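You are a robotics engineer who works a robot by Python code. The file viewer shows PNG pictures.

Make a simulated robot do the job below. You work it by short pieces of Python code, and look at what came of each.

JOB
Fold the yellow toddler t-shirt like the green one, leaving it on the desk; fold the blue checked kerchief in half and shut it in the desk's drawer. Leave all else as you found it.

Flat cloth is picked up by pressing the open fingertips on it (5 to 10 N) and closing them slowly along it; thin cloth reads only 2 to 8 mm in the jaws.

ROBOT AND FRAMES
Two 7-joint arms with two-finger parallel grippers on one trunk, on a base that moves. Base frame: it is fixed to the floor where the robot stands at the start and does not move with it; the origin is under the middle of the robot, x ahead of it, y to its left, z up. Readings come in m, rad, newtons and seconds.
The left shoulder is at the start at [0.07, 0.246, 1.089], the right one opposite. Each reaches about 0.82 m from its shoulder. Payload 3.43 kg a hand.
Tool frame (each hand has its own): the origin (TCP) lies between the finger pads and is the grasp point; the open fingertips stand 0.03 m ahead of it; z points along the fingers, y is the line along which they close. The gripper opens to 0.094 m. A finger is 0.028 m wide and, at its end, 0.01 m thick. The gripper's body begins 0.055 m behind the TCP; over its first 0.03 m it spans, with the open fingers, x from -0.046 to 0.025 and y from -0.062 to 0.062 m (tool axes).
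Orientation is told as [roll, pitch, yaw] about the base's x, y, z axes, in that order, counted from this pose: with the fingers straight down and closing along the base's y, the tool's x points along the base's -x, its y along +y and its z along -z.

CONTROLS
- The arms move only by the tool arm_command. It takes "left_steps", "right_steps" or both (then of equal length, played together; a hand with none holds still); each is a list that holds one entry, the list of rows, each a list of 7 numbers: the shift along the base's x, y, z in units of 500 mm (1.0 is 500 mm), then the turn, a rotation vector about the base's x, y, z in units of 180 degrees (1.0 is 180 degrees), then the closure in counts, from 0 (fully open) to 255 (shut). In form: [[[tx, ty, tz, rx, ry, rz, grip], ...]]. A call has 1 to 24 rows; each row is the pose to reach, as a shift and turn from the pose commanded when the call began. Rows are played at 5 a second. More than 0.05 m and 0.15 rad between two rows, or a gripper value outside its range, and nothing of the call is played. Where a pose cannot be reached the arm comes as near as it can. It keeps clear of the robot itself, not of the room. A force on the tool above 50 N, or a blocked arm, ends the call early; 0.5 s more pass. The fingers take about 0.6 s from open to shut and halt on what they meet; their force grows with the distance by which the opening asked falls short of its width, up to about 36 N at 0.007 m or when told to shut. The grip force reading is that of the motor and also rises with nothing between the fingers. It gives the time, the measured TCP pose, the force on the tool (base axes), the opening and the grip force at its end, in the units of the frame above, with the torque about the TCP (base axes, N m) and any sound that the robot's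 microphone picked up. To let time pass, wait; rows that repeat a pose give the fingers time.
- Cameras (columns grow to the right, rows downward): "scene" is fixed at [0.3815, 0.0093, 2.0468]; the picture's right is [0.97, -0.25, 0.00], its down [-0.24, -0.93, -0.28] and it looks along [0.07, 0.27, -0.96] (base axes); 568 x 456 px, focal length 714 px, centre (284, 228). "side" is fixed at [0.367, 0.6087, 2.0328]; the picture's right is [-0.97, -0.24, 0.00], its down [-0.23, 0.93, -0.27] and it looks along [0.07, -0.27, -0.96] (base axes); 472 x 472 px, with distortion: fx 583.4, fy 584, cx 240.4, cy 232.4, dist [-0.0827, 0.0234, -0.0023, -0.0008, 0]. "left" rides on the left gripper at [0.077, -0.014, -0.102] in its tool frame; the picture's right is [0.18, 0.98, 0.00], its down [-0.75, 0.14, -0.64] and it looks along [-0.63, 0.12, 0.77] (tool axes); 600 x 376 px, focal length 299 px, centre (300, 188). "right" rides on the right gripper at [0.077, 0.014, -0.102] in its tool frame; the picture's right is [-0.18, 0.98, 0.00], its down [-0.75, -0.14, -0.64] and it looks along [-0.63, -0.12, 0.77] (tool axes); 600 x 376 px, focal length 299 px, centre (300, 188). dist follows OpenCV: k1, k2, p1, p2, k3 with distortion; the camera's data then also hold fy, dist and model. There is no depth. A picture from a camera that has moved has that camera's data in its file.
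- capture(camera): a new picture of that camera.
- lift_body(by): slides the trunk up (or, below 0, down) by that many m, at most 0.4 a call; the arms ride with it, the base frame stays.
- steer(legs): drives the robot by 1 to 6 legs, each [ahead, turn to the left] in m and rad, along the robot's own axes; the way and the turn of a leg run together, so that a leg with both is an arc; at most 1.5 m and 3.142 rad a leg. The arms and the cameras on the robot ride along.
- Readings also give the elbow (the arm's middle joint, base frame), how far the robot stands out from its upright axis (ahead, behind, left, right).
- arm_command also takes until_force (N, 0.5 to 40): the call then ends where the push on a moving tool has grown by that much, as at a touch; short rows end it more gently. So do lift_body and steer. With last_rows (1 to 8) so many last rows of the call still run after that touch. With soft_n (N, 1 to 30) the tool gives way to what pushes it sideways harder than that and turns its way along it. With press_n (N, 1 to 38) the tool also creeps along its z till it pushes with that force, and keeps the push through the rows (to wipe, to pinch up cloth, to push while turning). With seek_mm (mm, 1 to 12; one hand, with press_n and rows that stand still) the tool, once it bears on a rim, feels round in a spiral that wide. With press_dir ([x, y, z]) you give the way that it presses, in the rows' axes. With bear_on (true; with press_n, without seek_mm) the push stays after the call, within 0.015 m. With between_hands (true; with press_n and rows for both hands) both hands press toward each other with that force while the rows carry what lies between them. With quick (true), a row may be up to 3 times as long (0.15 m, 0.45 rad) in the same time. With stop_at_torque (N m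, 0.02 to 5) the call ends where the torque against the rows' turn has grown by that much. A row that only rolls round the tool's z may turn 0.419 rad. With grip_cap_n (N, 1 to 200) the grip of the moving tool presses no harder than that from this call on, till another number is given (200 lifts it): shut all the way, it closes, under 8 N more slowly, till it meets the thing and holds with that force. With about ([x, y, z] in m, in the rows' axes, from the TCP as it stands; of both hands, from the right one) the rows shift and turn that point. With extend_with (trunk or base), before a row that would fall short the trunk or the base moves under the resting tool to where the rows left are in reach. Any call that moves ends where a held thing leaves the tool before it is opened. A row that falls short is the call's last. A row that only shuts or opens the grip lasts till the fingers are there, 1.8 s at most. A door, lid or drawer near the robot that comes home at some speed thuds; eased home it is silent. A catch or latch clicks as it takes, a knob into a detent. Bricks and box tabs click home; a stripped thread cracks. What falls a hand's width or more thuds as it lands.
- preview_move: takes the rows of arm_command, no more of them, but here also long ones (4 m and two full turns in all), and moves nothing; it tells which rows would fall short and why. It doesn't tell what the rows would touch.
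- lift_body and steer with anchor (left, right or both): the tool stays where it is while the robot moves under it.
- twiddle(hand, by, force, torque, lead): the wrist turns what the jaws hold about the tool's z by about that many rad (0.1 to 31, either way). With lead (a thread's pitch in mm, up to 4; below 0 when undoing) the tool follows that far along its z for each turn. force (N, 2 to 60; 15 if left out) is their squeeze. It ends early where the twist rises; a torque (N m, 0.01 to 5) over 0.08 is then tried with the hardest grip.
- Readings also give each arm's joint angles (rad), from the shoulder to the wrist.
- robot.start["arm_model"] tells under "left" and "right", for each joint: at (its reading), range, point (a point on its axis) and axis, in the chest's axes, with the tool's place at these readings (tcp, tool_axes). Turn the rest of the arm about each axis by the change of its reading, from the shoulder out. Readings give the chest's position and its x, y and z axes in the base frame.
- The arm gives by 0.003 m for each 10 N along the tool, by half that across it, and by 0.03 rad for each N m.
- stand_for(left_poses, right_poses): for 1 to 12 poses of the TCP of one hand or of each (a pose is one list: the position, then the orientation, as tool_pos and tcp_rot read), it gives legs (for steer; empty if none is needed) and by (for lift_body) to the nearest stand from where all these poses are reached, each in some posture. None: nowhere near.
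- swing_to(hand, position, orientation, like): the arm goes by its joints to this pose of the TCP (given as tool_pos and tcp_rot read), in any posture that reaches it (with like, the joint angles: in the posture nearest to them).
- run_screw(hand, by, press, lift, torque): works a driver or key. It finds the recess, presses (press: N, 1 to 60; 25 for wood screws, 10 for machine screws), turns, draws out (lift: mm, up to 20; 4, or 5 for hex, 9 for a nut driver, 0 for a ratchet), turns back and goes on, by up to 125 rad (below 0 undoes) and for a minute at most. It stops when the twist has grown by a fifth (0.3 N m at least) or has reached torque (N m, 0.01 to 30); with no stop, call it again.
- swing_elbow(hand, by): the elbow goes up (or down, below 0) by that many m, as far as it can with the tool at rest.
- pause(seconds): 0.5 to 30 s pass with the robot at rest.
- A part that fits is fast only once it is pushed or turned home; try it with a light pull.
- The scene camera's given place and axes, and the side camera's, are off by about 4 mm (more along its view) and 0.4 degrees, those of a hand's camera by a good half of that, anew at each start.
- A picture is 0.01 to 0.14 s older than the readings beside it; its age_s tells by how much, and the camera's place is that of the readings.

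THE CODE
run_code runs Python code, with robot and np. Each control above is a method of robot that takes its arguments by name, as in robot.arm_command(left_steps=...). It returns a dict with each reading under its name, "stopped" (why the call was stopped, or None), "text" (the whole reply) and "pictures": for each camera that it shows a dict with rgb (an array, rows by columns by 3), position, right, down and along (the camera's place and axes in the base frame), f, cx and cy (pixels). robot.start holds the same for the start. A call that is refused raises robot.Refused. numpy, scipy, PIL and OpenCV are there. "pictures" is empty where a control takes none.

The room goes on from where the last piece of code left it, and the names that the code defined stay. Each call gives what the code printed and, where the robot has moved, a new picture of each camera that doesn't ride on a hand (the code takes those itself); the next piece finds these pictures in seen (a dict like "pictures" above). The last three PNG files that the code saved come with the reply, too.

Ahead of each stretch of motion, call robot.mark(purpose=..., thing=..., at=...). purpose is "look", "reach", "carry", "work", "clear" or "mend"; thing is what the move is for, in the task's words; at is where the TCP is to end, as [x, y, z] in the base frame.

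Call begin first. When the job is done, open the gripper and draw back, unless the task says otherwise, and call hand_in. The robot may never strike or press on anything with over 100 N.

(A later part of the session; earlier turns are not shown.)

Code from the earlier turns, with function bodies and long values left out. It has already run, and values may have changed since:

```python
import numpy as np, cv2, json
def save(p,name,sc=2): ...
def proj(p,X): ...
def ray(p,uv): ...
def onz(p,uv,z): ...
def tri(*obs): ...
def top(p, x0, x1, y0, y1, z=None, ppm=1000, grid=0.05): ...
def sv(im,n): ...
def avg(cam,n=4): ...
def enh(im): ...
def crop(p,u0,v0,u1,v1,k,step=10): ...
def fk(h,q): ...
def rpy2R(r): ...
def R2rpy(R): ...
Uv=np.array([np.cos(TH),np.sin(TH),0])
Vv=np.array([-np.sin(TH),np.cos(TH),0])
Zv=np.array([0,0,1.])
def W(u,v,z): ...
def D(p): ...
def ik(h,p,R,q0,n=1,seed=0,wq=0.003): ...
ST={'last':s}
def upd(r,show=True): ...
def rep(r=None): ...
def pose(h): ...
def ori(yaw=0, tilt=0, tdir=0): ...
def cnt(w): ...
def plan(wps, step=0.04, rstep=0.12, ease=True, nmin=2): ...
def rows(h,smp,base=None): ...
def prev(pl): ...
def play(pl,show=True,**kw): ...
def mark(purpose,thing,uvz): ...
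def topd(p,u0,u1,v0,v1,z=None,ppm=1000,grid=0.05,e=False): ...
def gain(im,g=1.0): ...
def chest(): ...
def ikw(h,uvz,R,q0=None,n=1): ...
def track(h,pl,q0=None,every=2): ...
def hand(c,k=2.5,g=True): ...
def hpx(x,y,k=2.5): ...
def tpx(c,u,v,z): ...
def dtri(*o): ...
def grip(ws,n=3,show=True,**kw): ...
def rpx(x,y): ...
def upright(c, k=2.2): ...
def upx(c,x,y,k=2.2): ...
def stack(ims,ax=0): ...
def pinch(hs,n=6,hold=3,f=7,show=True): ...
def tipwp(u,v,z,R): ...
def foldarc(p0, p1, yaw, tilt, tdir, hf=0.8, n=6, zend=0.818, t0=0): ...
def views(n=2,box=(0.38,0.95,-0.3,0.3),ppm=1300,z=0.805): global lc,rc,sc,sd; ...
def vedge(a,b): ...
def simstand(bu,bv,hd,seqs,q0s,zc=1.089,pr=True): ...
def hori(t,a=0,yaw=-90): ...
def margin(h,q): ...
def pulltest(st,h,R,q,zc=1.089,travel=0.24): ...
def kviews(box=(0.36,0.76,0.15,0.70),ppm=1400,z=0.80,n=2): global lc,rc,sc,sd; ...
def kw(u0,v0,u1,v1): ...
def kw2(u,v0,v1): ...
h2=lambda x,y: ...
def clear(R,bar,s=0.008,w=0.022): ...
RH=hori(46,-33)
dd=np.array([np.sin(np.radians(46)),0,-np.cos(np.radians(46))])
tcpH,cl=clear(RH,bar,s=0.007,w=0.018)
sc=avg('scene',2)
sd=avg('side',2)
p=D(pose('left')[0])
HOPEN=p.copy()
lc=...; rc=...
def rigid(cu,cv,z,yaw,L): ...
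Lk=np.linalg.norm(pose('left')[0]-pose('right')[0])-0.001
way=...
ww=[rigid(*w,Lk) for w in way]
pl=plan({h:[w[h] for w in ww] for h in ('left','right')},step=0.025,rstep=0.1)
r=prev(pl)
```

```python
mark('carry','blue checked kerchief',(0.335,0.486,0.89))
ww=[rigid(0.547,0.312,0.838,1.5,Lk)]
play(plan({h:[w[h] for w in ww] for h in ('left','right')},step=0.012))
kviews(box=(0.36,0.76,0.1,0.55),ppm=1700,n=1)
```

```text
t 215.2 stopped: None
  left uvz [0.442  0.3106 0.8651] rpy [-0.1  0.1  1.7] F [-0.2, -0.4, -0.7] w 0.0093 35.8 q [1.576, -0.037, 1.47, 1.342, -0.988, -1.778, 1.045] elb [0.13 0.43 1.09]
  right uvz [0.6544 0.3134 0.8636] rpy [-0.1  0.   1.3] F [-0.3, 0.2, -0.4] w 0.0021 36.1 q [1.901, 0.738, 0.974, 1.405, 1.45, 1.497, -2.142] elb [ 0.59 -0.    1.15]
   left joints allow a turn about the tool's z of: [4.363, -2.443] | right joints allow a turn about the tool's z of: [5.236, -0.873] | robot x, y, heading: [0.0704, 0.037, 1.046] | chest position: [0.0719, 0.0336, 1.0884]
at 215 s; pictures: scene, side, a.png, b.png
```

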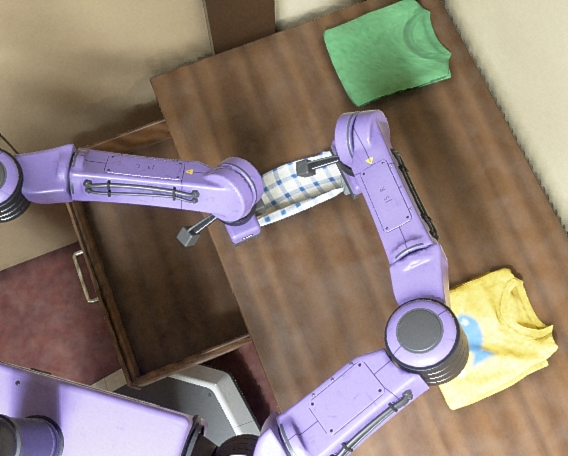

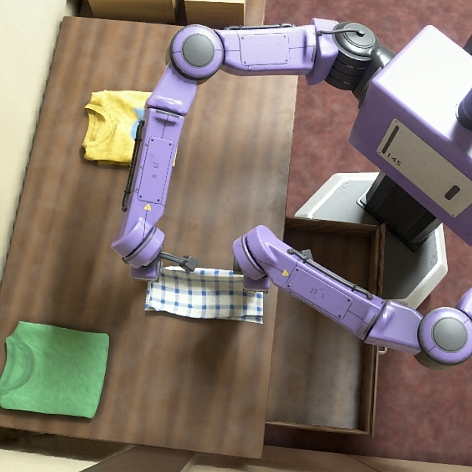

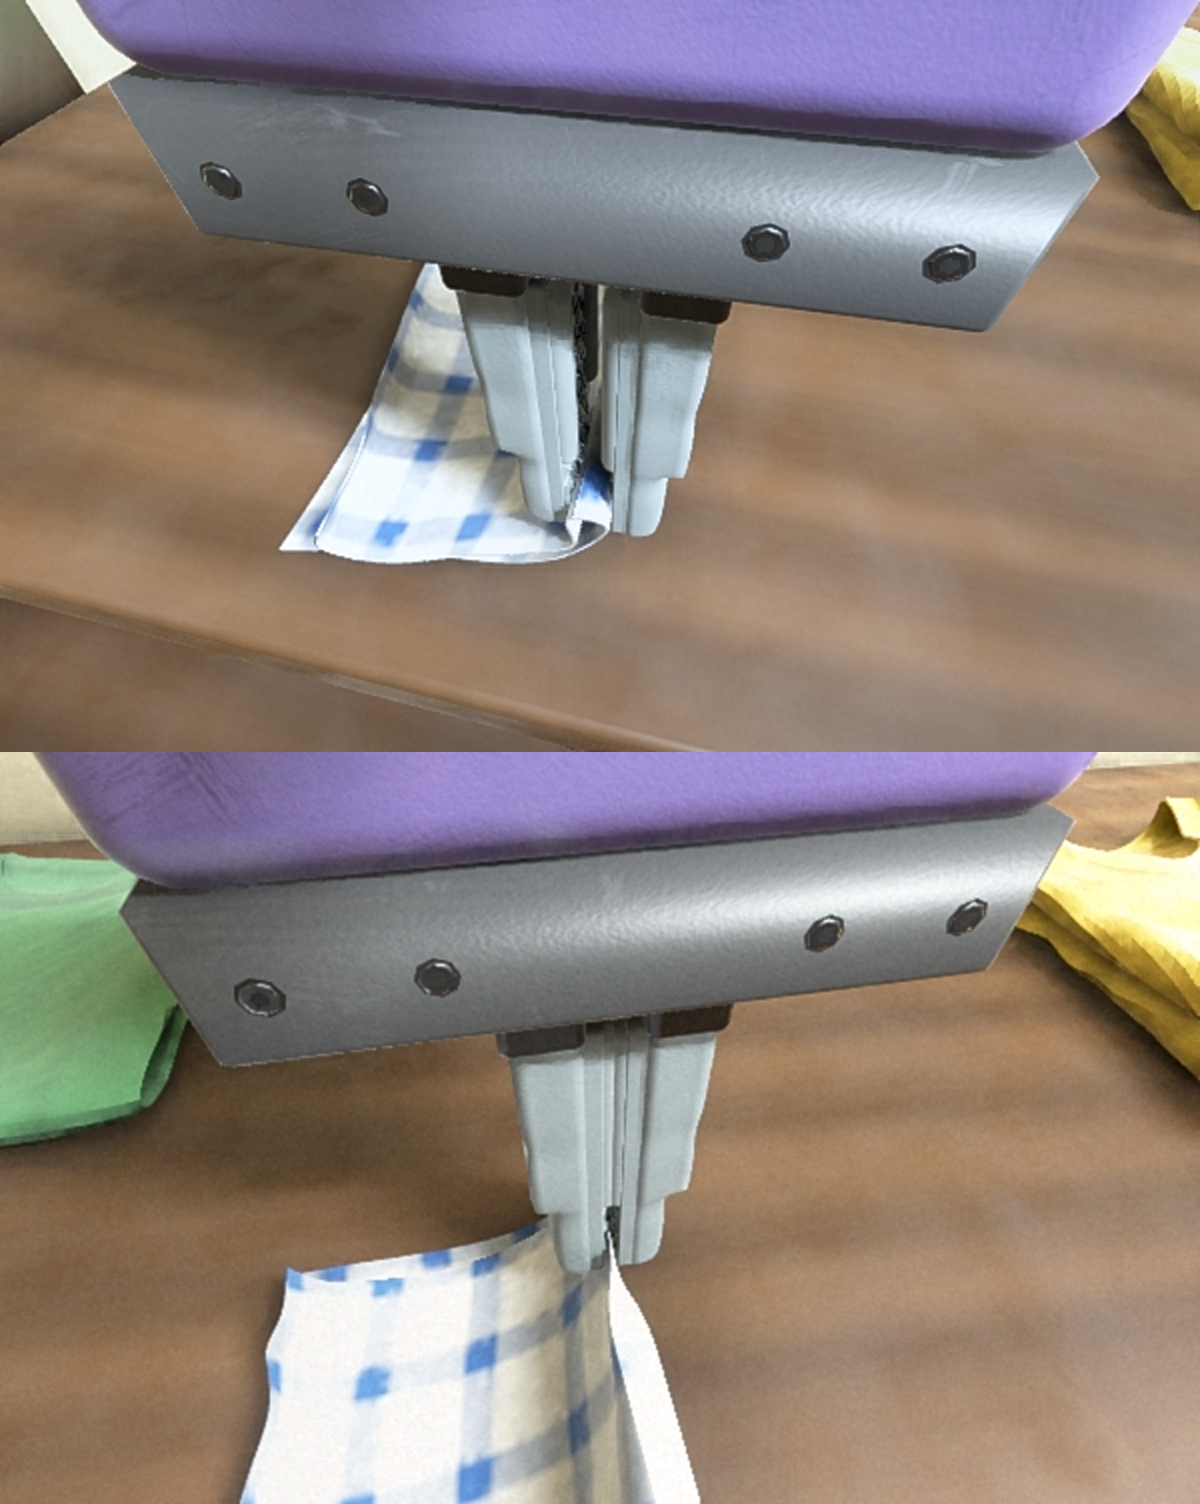

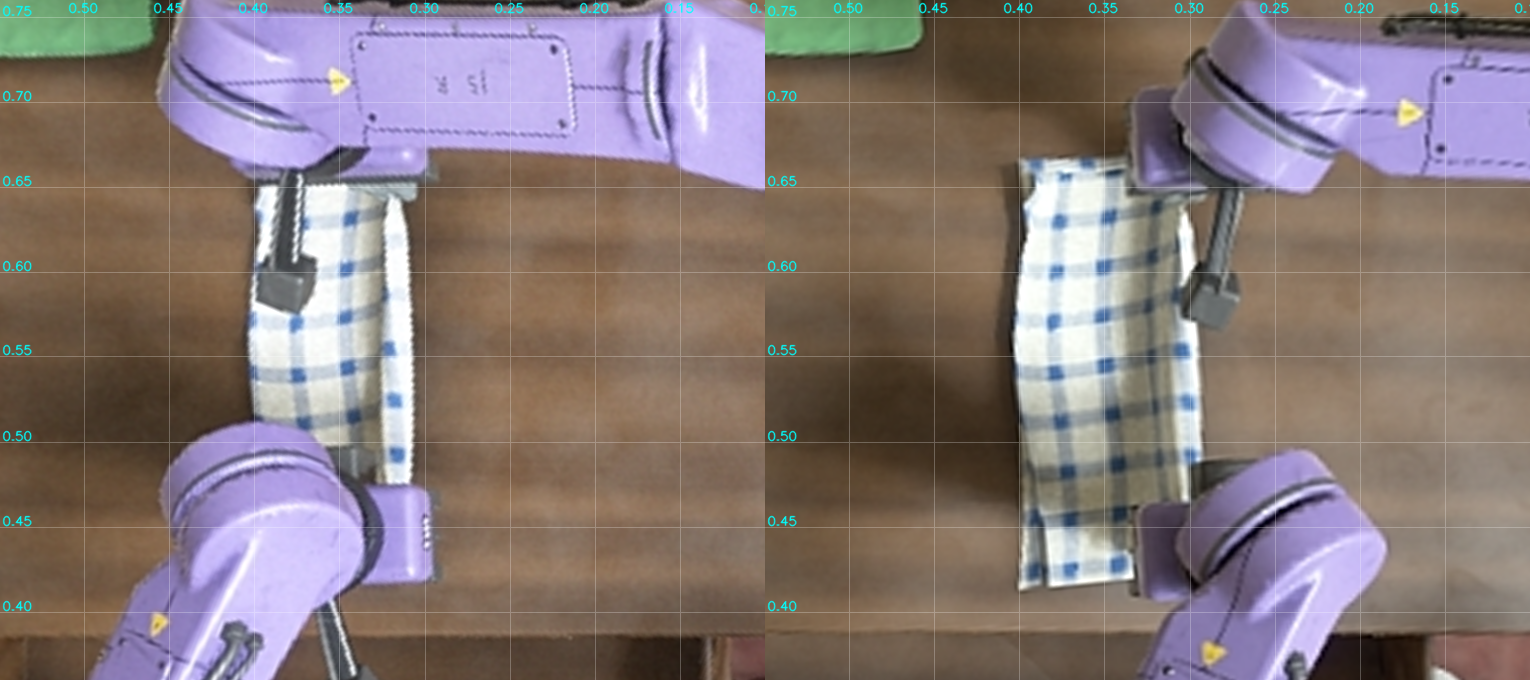

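```python
way=[(0.54,0.345,0.915,-5),(0.49,0.37,0.935,-28),(0.43,0.38,0.935,-52),(0.365,0.38,0.925,-75),(0.325,0.38,0.89,-88),(0.315,0.38,0.825,-90)]
ww=[rigid(*w,Lk) for w in way]
pl=plan({h:[w[h] for w in ww] for h in ('left','right')},step=0.028,rstep=0.105)
print(track('left',pl['left']),track('right',pl['right'])); r=prev(pl)
if 'every row' in r['text']:
    mark('carry','blue checked kerchief',(0.315,0.486,0.855))
    play(pl); kviews(box=(0.1,0.5,0.1,0.65),ppm=1400,z=0.75,n=1)
```

```text
(0.0, array([ 1.18,  0.51,  1.93,  1.64, -1.14, -2.17, -0.69]), array([-0.02,  0.5 ,  1.  ])) (0.0, array([1.87, 0.47, 1.18, 2.16, 1.25, 1.44, 0.55]), array([0.56, 0.07, 1.16]))
23 rows; preview: every row is in reach
t 220.3 stopped: None
  left uvz [0.315  0.4856 0.8548] rpy [ -0.2   0.  -89.9] F [-0.1, -0.1, 0.2] w 0.009 35.1 q [1.178, 0.51, 1.932, 1.641, -1.14, -2.18, -0.681] elb [-0.02  0.5   1.  ]
  right uvz [0.3148 0.2748 0.855 ] rpy [ -0.2  -0.2 -89.7] F [-0.3, 0.2, 0.9] w 0.0021 35.9 q [1.894, 0.459, 1.164, 2.157, 1.279, 1.421, 0.548] elb [0.56 0.07 1.16]
   left joints allow a turn about the tool's z of: [2.618, -4.887] | right joints allow a turn about the tool's z of: [3.491, -3.491] | robot x, y, heading: [0.0704, 0.037, 1.046] | chest position: [0.0719, 0.0335, 1.088]
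at 221 s; pictures: scene, side, a.png, b.png
```

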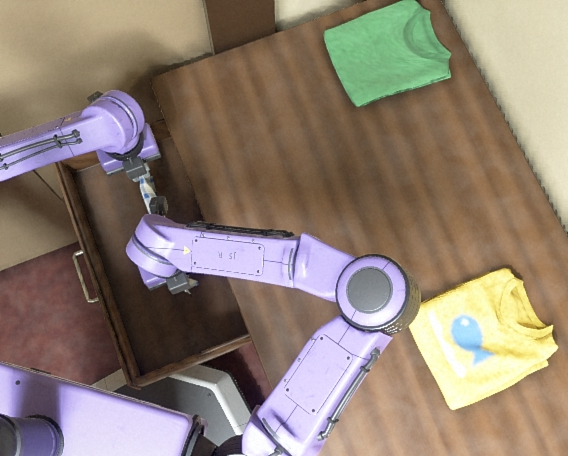

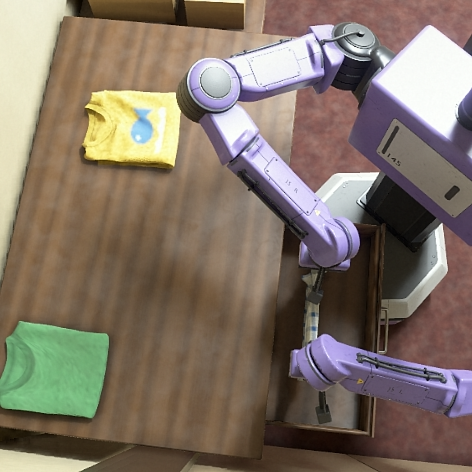

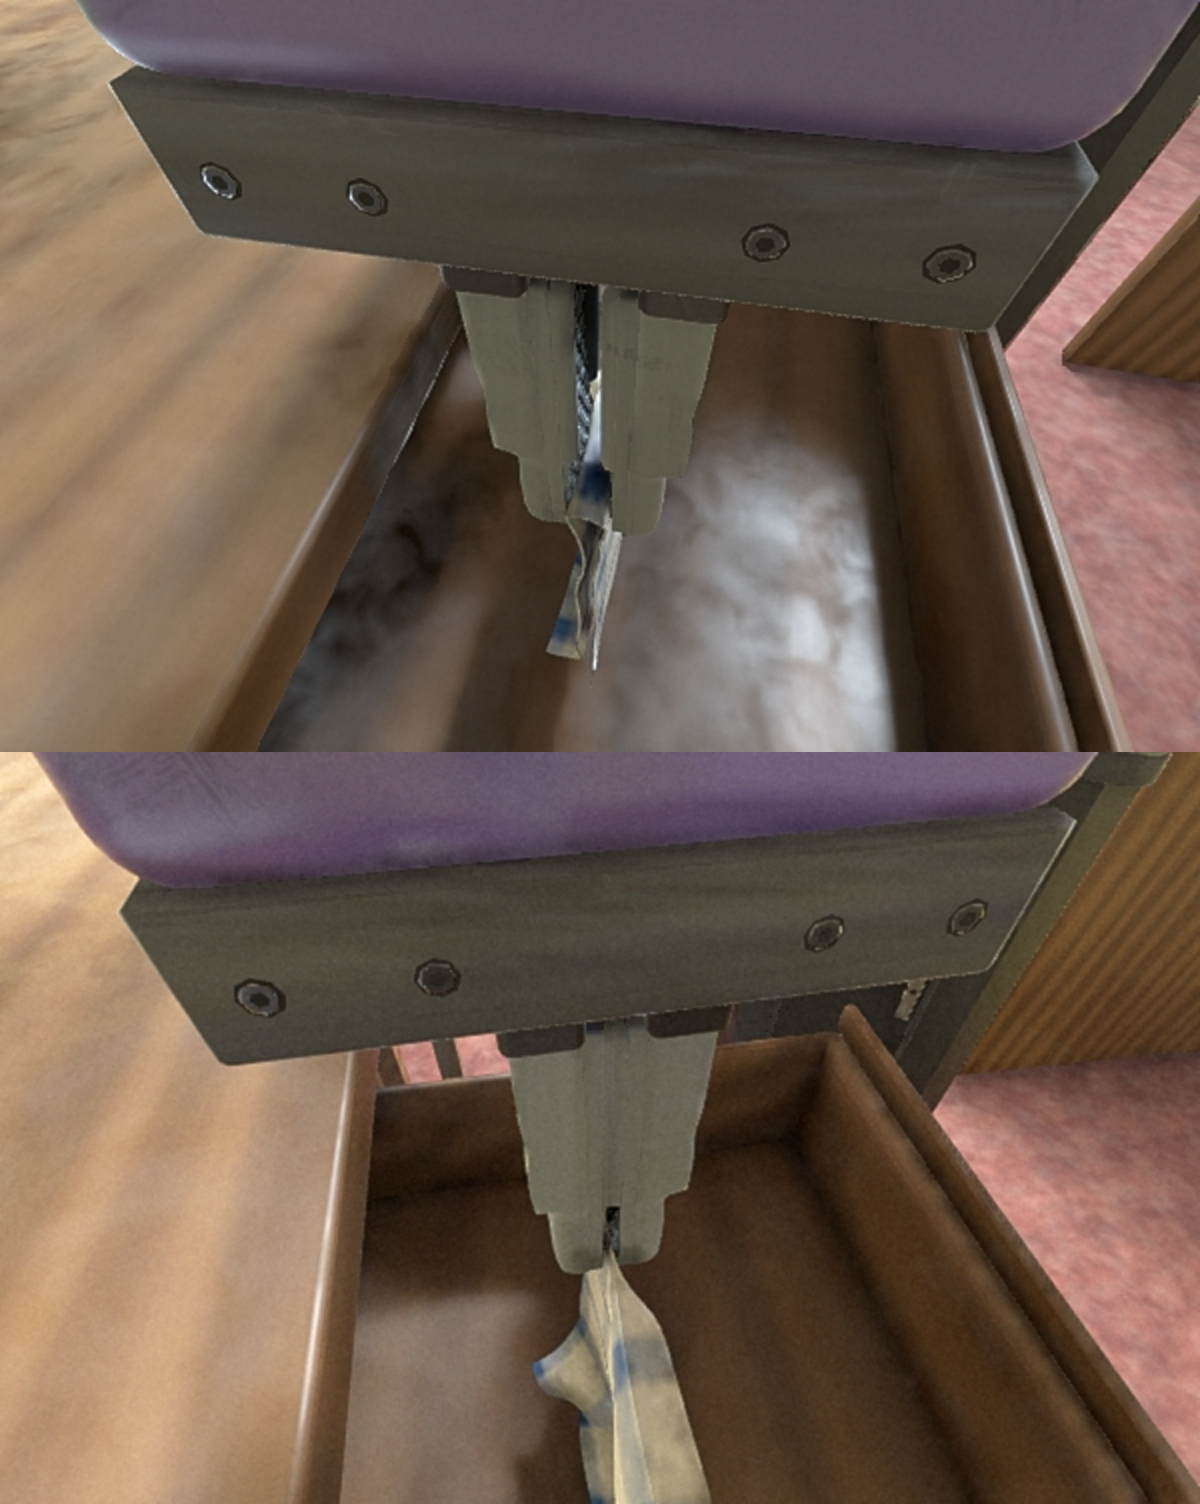

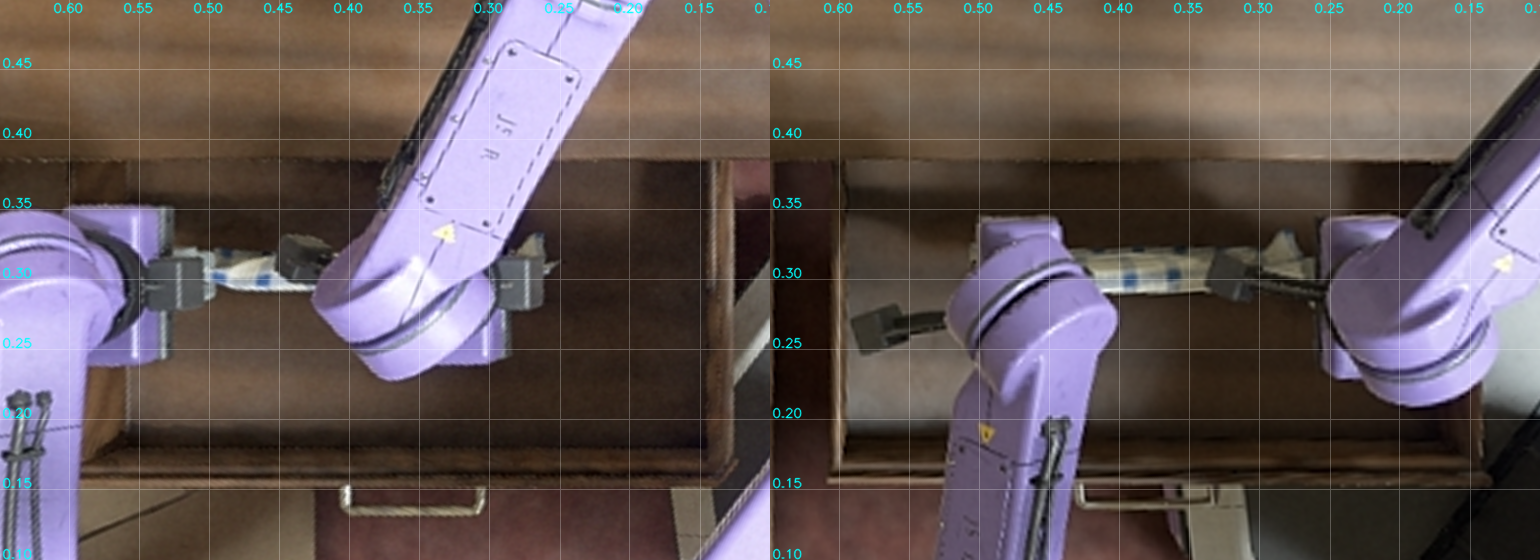

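```python
print('floor corner',dtri((rc,h2(800,1145-752)),(sd,tpx(sd,0.188,0.178,0.77))))
print('rim corner',dtri((rc,h2(838,1037-752)),(sd,tpx(sd,0.172,0.152,0.77))))
# floor/front-wall line seen by both hand cameras
def plane(c,a,b):
    n=np.cross(ray(c,a),ray(c,b)); return n/np.linalg.norm(n),c['position']
def line_uz(*pls):
    A=np.array([[n@Uv,n@Zv] for n,o in pls]); b=np.array([n@o-(n@Vv)*0.3 for n,o in pls]); return np.linalg.lstsq(A,b,rcond=None)[0].round(4)
for z in (0.675,0.68,0.685,0.69,0.695): print(z,D(onz(rc,h2(800,393),z)).round(3),D(onz(rc,h2(400,440),z)).round(3),D(onz(sd,tpx(sd,0.188,0.178,0.77),z)).round(3))
d=ray(lc,h2(594,672)); o=D(lc['position']); dD=D(d); print('hanging corner',[(o+dD*(v-o[1])/dD[1]).round(3) for v in (0.495,0.505,0.515)])
way=[(0.345,0.38,0.815,-90),(0.35,0.38,0.80,-90),(0.325,0.38,0.776,-90),(0.287,0.38,0.742,-90),(0.252,0.38,0.712,-90),(0.235,0.38,0.70,-90)]
ww=[rigid(*w,Lk) for w in way]
pl=plan({h:[w[h] for w in ww] for h in ('left','right')},step=0.014)
print(track('left',pl['left']),track('right',pl['right'])); r=prev(pl)
```

```text
floor corner (array([0.1677, 0.1488, 0.6713]), [[0.3, 0.1], [0.1, 0.2]])
rim corner (array([0.1695, 0.1476, 0.7567]), [[-0.5, -0.2], [-0.2, -0.1]])
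0.675 [0.17  0.152 0.675] [0.405 0.144 0.675] [0.169 0.15  0.675]
0.68 [0.172 0.155 0.68 ] [0.404 0.148 0.68 ] [0.17  0.151 0.68 ]
0.685 [0.175 0.159 0.685] [0.403 0.151 0.685] [0.171 0.153 0.685]
0.69 [0.178 0.162 0.69 ] [0.401 0.155 0.69 ] [0.172 0.154 0.69 ]
0.695 [0.181 0.166 0.695] [0.4   0.159 0.695] [0.173 0.156 0.695]
hanging corner [array([0.316, 0.495, 0.67 ]), array([0.314, 0.505, 0.713]), array([0.312, 0.515, 0.755])]
(0.0, array([ 0.86,  0.73,  1.94,  1.79, -1.5 , -1.88, -0.91]), array([-0.1 ,  0.48,  0.94])) (0.0, array([1.59, 0.14, 1.05, 1.99, 1.  , 1.29, 0.87]), array([0.5 , 0.15, 1.08]))
17 rows; preview: every row is in reach
at 221 s; pictures: scene, side
```

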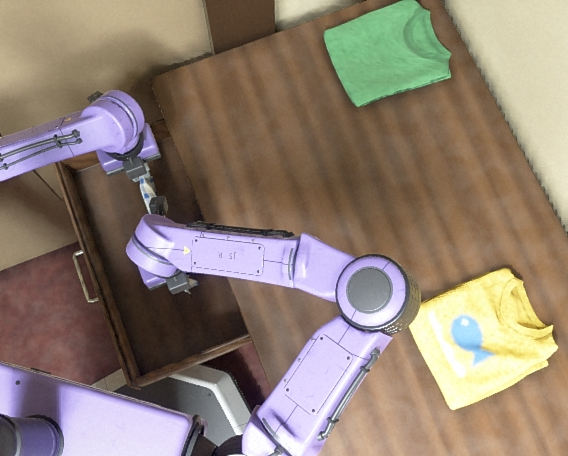

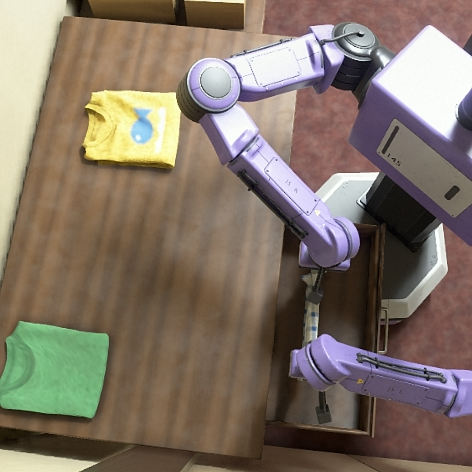

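```python
way=[(0.345,0.38,0.826,-90),(0.363,0.38,0.815,-90),(0.344,0.38,0.792,-90),(0.305,0.38,0.757,-90),(0.262,0.38,0.723,-90),(0.233,0.38,0.702,-90)]
ww=[rigid(*w,Lk) for w in way]
pl=plan({h:[w[h] for w in ww] for h in ('left','right')},step=0.014)
r=prev(pl)
if 'every row' in r['text']:
    mark('carry','blue checked kerchief',(0.233,0.486,0.732))
    play(pl); kviews(box=(0.1,0.5,0.1,0.65),ppm=1400,z=0.685,n=2)
```

```text
19 rows; preview: every row is in reach
t 224.9 stopped: None
  left uvz [0.2326 0.4861 0.7319] rpy [  0.4   0.2 -90.1] F [0.5, 0.2, 0.8] w 0.009 35.4 q [0.848, 0.738, 1.948, 1.81, -1.508, -1.876, -0.913] elb [-0.1   0.48  0.94]
  right uvz [0.2332 0.2746 0.7316] rpy [ -0.    0.2 -90.2] F [0.5, 0.3, 0.4] w 0.0021 36.1 q [1.592, 0.138, 1.052, 1.99, 1.002, 1.288, 0.883] elb [0.5  0.15 1.08]
   left joints allow a turn about the tool's z of: [2.094, -3.84] | right joints allow a turn about the tool's z of: [4.014, -4.014] | robot x, y, heading: [0.0704, 0.037, 1.046] | chest position: [0.0717, 0.0338, 1.0889]
at 225 s; pictures: scene, side, a.png, b.png
```

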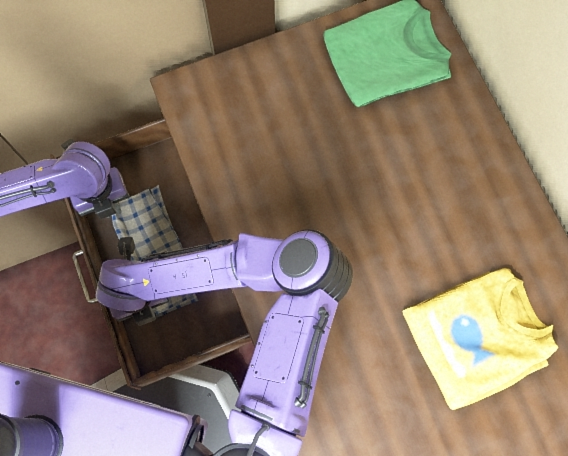

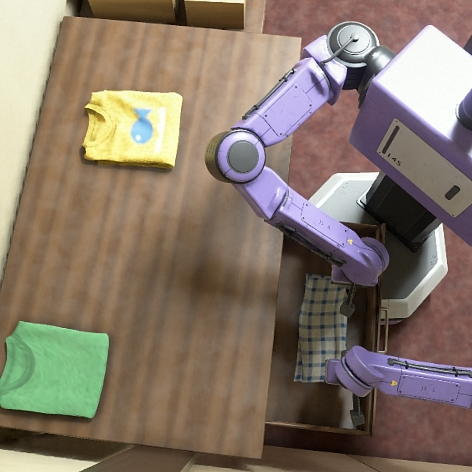

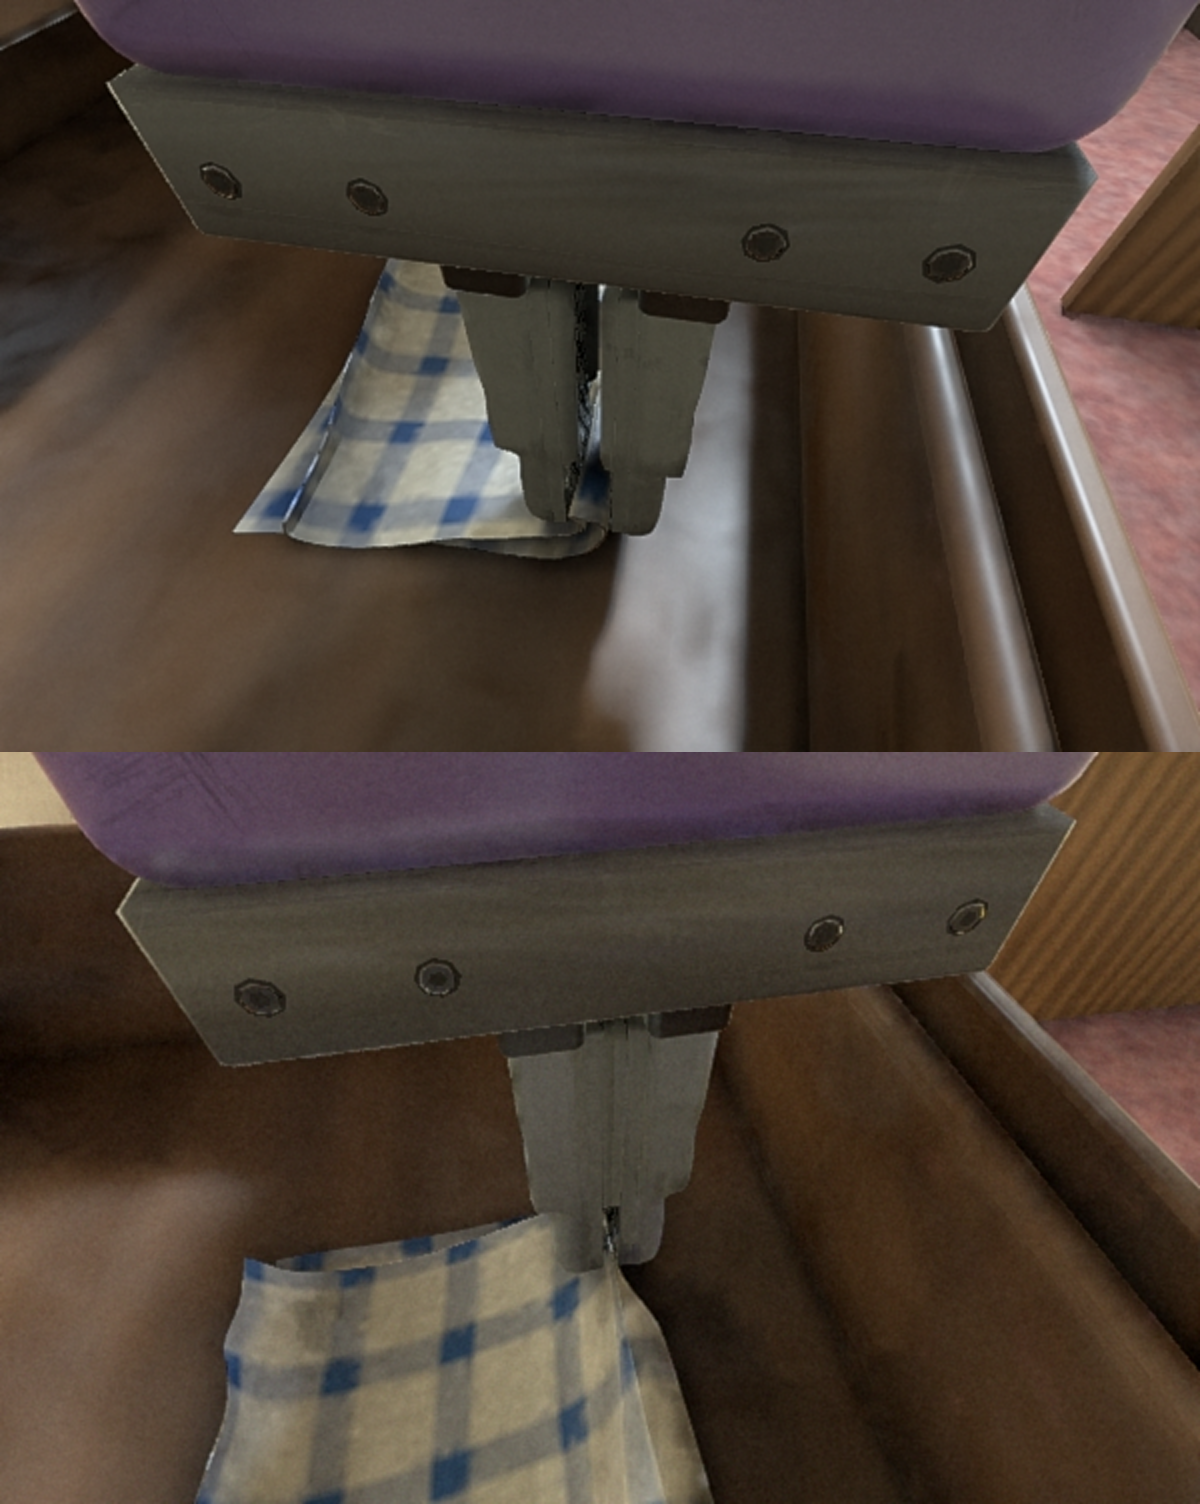

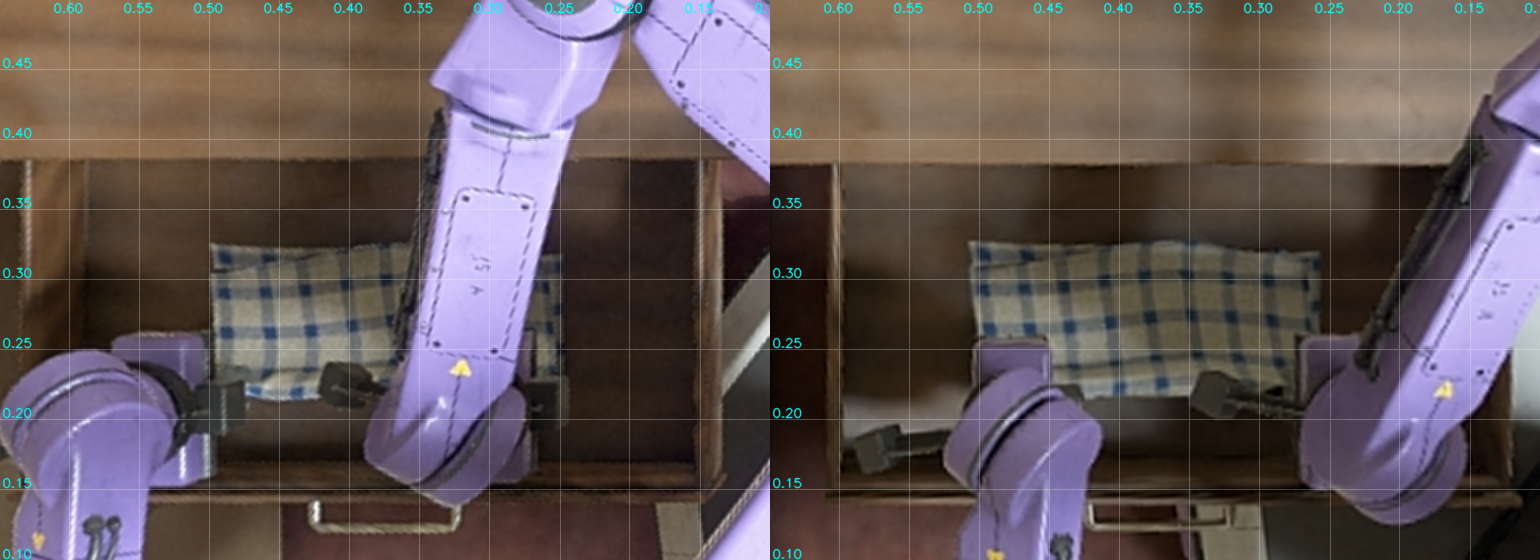

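```python
ww=[rigid(0.231,0.38,0.696,-90,Lk)]
play(plan({h:[w[h] for w in ww] for h in ('left','right')},step=0.005),show=False)
rep()
mark('clear','blue checked kerchief',(0.17,0.44,0.85))
grip({'left':0.03,'right':0.028},2,show=False)
pl=plan({'left':[((0.231,0.486,0.77),ori(-90)),((0.225,0.48,0.83),ori(-93,5,0)),((0.17,0.45,0.855),hori(25,-25),0.024)],
 'right':[((0.231,0.2746,0.77),ori(-90)),((0.25,0.27,0.86),ori(-90)),((0.45,0.17,0.95),ori(-75),0.06)]},step=0.035)
print(track('left',pl['left']),track('right',pl['right'])); r=prev(pl)
if 'every row' in r['text']:
    play(pl); kviews(box=(0.15,0.42,0.2,0.56),ppm=2100,z=0.685,n=4)
```

```text
t 225.6 stopped: None
  left uvz [0.2316 0.4861 0.726 ] rpy [ -0.3  -0.1 -90.1] F [0.1, -0.4, 0.6] w 0.009 35.9 q [0.846, 0.733, 1.939, 1.794, -1.51, -1.874, -0.918] elb [-0.1   0.48  0.94]
  right uvz [0.2312 0.274  0.7261] rpy [ -0.    0.2 -90.2] F [0.4, 0.5, 0.5] w 0.0021 35.9 q [1.58, 0.127, 1.045, 1.979, 0.991, 1.283, 0.892] elb [0.5  0.15 1.08]
   left joints allow a turn about the tool's z of: [2.094, -3.84] | right joints allow a turn about the tool's z of: [4.014, -4.014] | robot x, y, heading: [0.0704, 0.037, 1.046] | chest position: [0.072, 0.0339, 1.0889]
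(0.0, array([ 0.68,  1.23,  2.3 ,  2.13, -0.92, -1.5 , -1.42]), array([-0.23,  0.46,  1.01])) (0.0, array([ 2.2 ,  1.18,  1.11,  2.41,  1.26,  1.8 , -0.31]), array([ 0.59, -0.14,  1.16]))
13 rows; preview: every row is in reach
t 229.8 stopped: None
  left uvz [0.1705 0.4506 0.8557] rpy [  27.3  -22.6 -101.3] F [2.0, -1.4, -1.6] w 0.024 0.0 q [0.801, 1.255, 2.169, 2.131, -0.901, -1.45, -1.456] elb [-0.23  0.47  1.02]
  right uvz [0.4492 0.1701 0.9496] rpy [ -0.1  -0.3 -75.2] F [-0.5, -0.6, 0.6] w 0.0601 0.1 q [2.246, 1.162, 1.073, 2.409, 1.286, 1.785, -0.304] elb [ 0.59 -0.13  1.16]
   left joints allow a turn about the tool's z of: [1.571, -4.538] | right joints allow a turn about the tool's z of: [3.316, -2.618] | robot x, y, heading: [0.0704, 0.037, 1.046] | chest position: [0.0718, 0.0341, 1.0882]
at 230 s; pictures: scene, side, a.png, b.png
```

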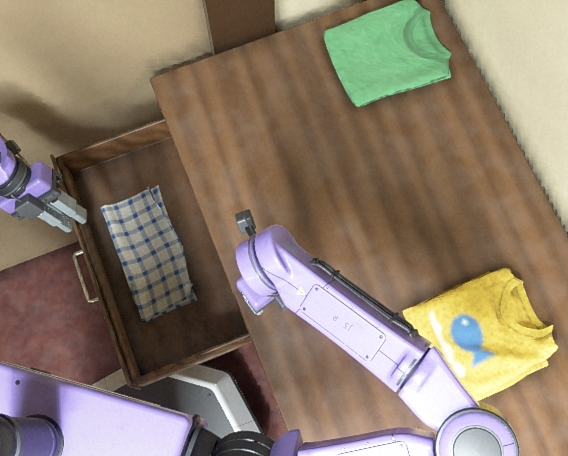

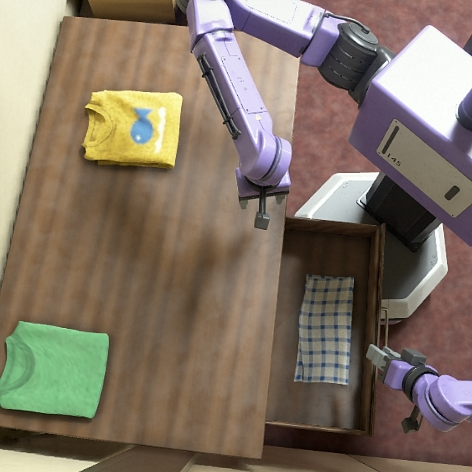

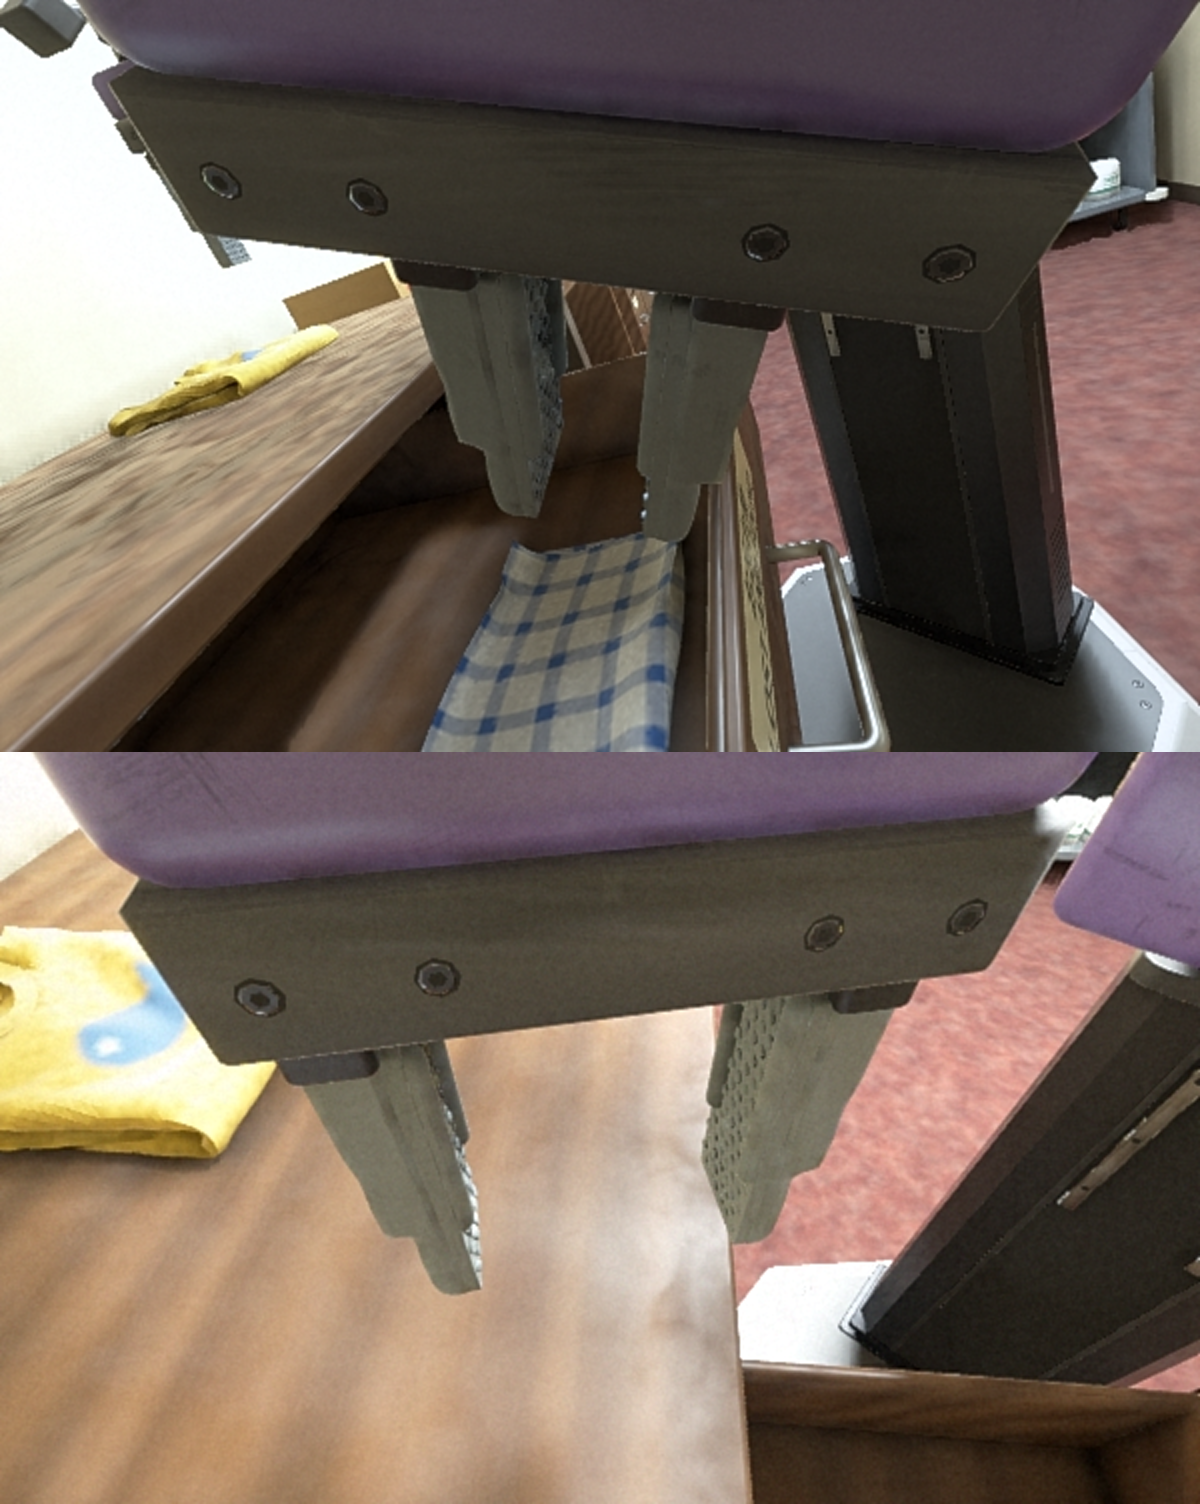

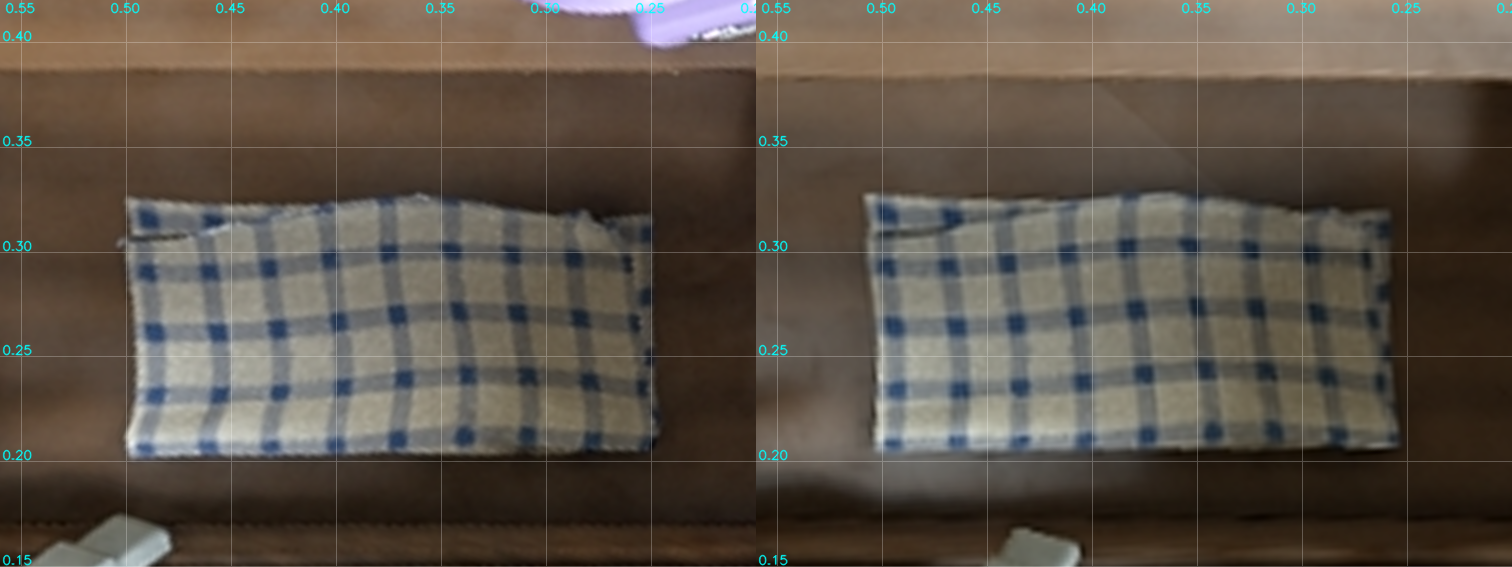

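```python
print(pose('left'),pose('right'))
print(dd,HOPEN,tcpH)
```

```text
(array([0.1098, 0.4691, 0.8557]), array([[ 0.06108656,  0.89808986,  0.43554911],
       [ 0.92135809,  0.11709087, -0.37066021],
       [-0.383885  ,  0.42393906, -0.82030969]])) (array([0.4229, 0.2277, 0.9496]), array([[-3.80920063e-01,  9.24607972e-01,  5.54015847e-05],
       [ 9.24594455e-01,  3.80914817e-01, -5.38485069e-03],
       [-4.99997917e-03, -1.99997367e-03, -9.99985500e-01]]))
[ 0.7193398   0.         -0.69465837] [0.11964691 0.38814253 0.7179    ] [0.3521 0.3875 0.7184]
at 230 s; pictures: none, as the robot has not moved
```

```python
kviews(box=(0.0,0.55,0.10,0.70),ppm=1100,z=0.74)
sv(stack([sc['rgb'],sd['rgb']],1),'c.png')
RH=hori(46,-33)
pre=HOPEN-0.03*dd
print(pre)
pl=plan({'left':[((0.105,0.41,0.84),None,None),((0.085,0.389,0.765),RH,0.018),(tuple(pre),RH,0.018),(tuple(HOPEN),RH,0.018)]},step=0.03)
r=prev(pl)
for p,R,g in pl['left']: print(D(p).round(3),g.round())
rep()
```

```text
[0.09806671 0.38814253 0.73873975]
13 rows; preview: every row is in reach
[0.157 0.443 0.855] 190.0
[0.143 0.435 0.854] 190.0
[0.128 0.426 0.85 ] 190.0
[0.114 0.417 0.846] 190.0
[0.104 0.409 0.839] 190.0
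[0.097 0.402 0.826] 194.0
[0.09  0.395 0.807] 198.0
[0.086 0.391 0.785] 202.0
[0.085 0.389 0.766] 206.0
[0.091 0.389 0.749] 206.0
[0.101 0.388 0.735] 206.0
[0.11  0.388 0.726] 206.0
[0.12  0.388 0.718] 206.0
t 229.8 stopped: None
  left uvz [0.1705 0.4506 0.8557] rpy [  27.3  -22.6 -101.3] F [2.0, -1.4, -1.6] w 0.024 0.0 q [0.801, 1.255, 2.169, 2.131, -0.901, -1.45, -1.456] elb [-0.23  0.47  1.02]
  right uvz [0.4492 0.1701 0.9496] rpy [ -0.1  -0.3 -75.2] F [-0.5, -0.6, 0.6] w 0.0601 0.1 q [2.246, 1.162, 1.073, 2.409, 1.286, 1.785, -0.304] elb [ 0.59 -0.13  1.16]
   left joints allow a turn about the tool's z of: [1.571, -4.538] | right joints allow a turn about the tool's z of: [3.316, -2.618] | robot x, y, heading: [0.0704, 0.037, 1.046] | chest position: [0.0718, 0.0341, 1.0882]
at 230 s; pictures: scene, side, a.png, b.png, c.png
```

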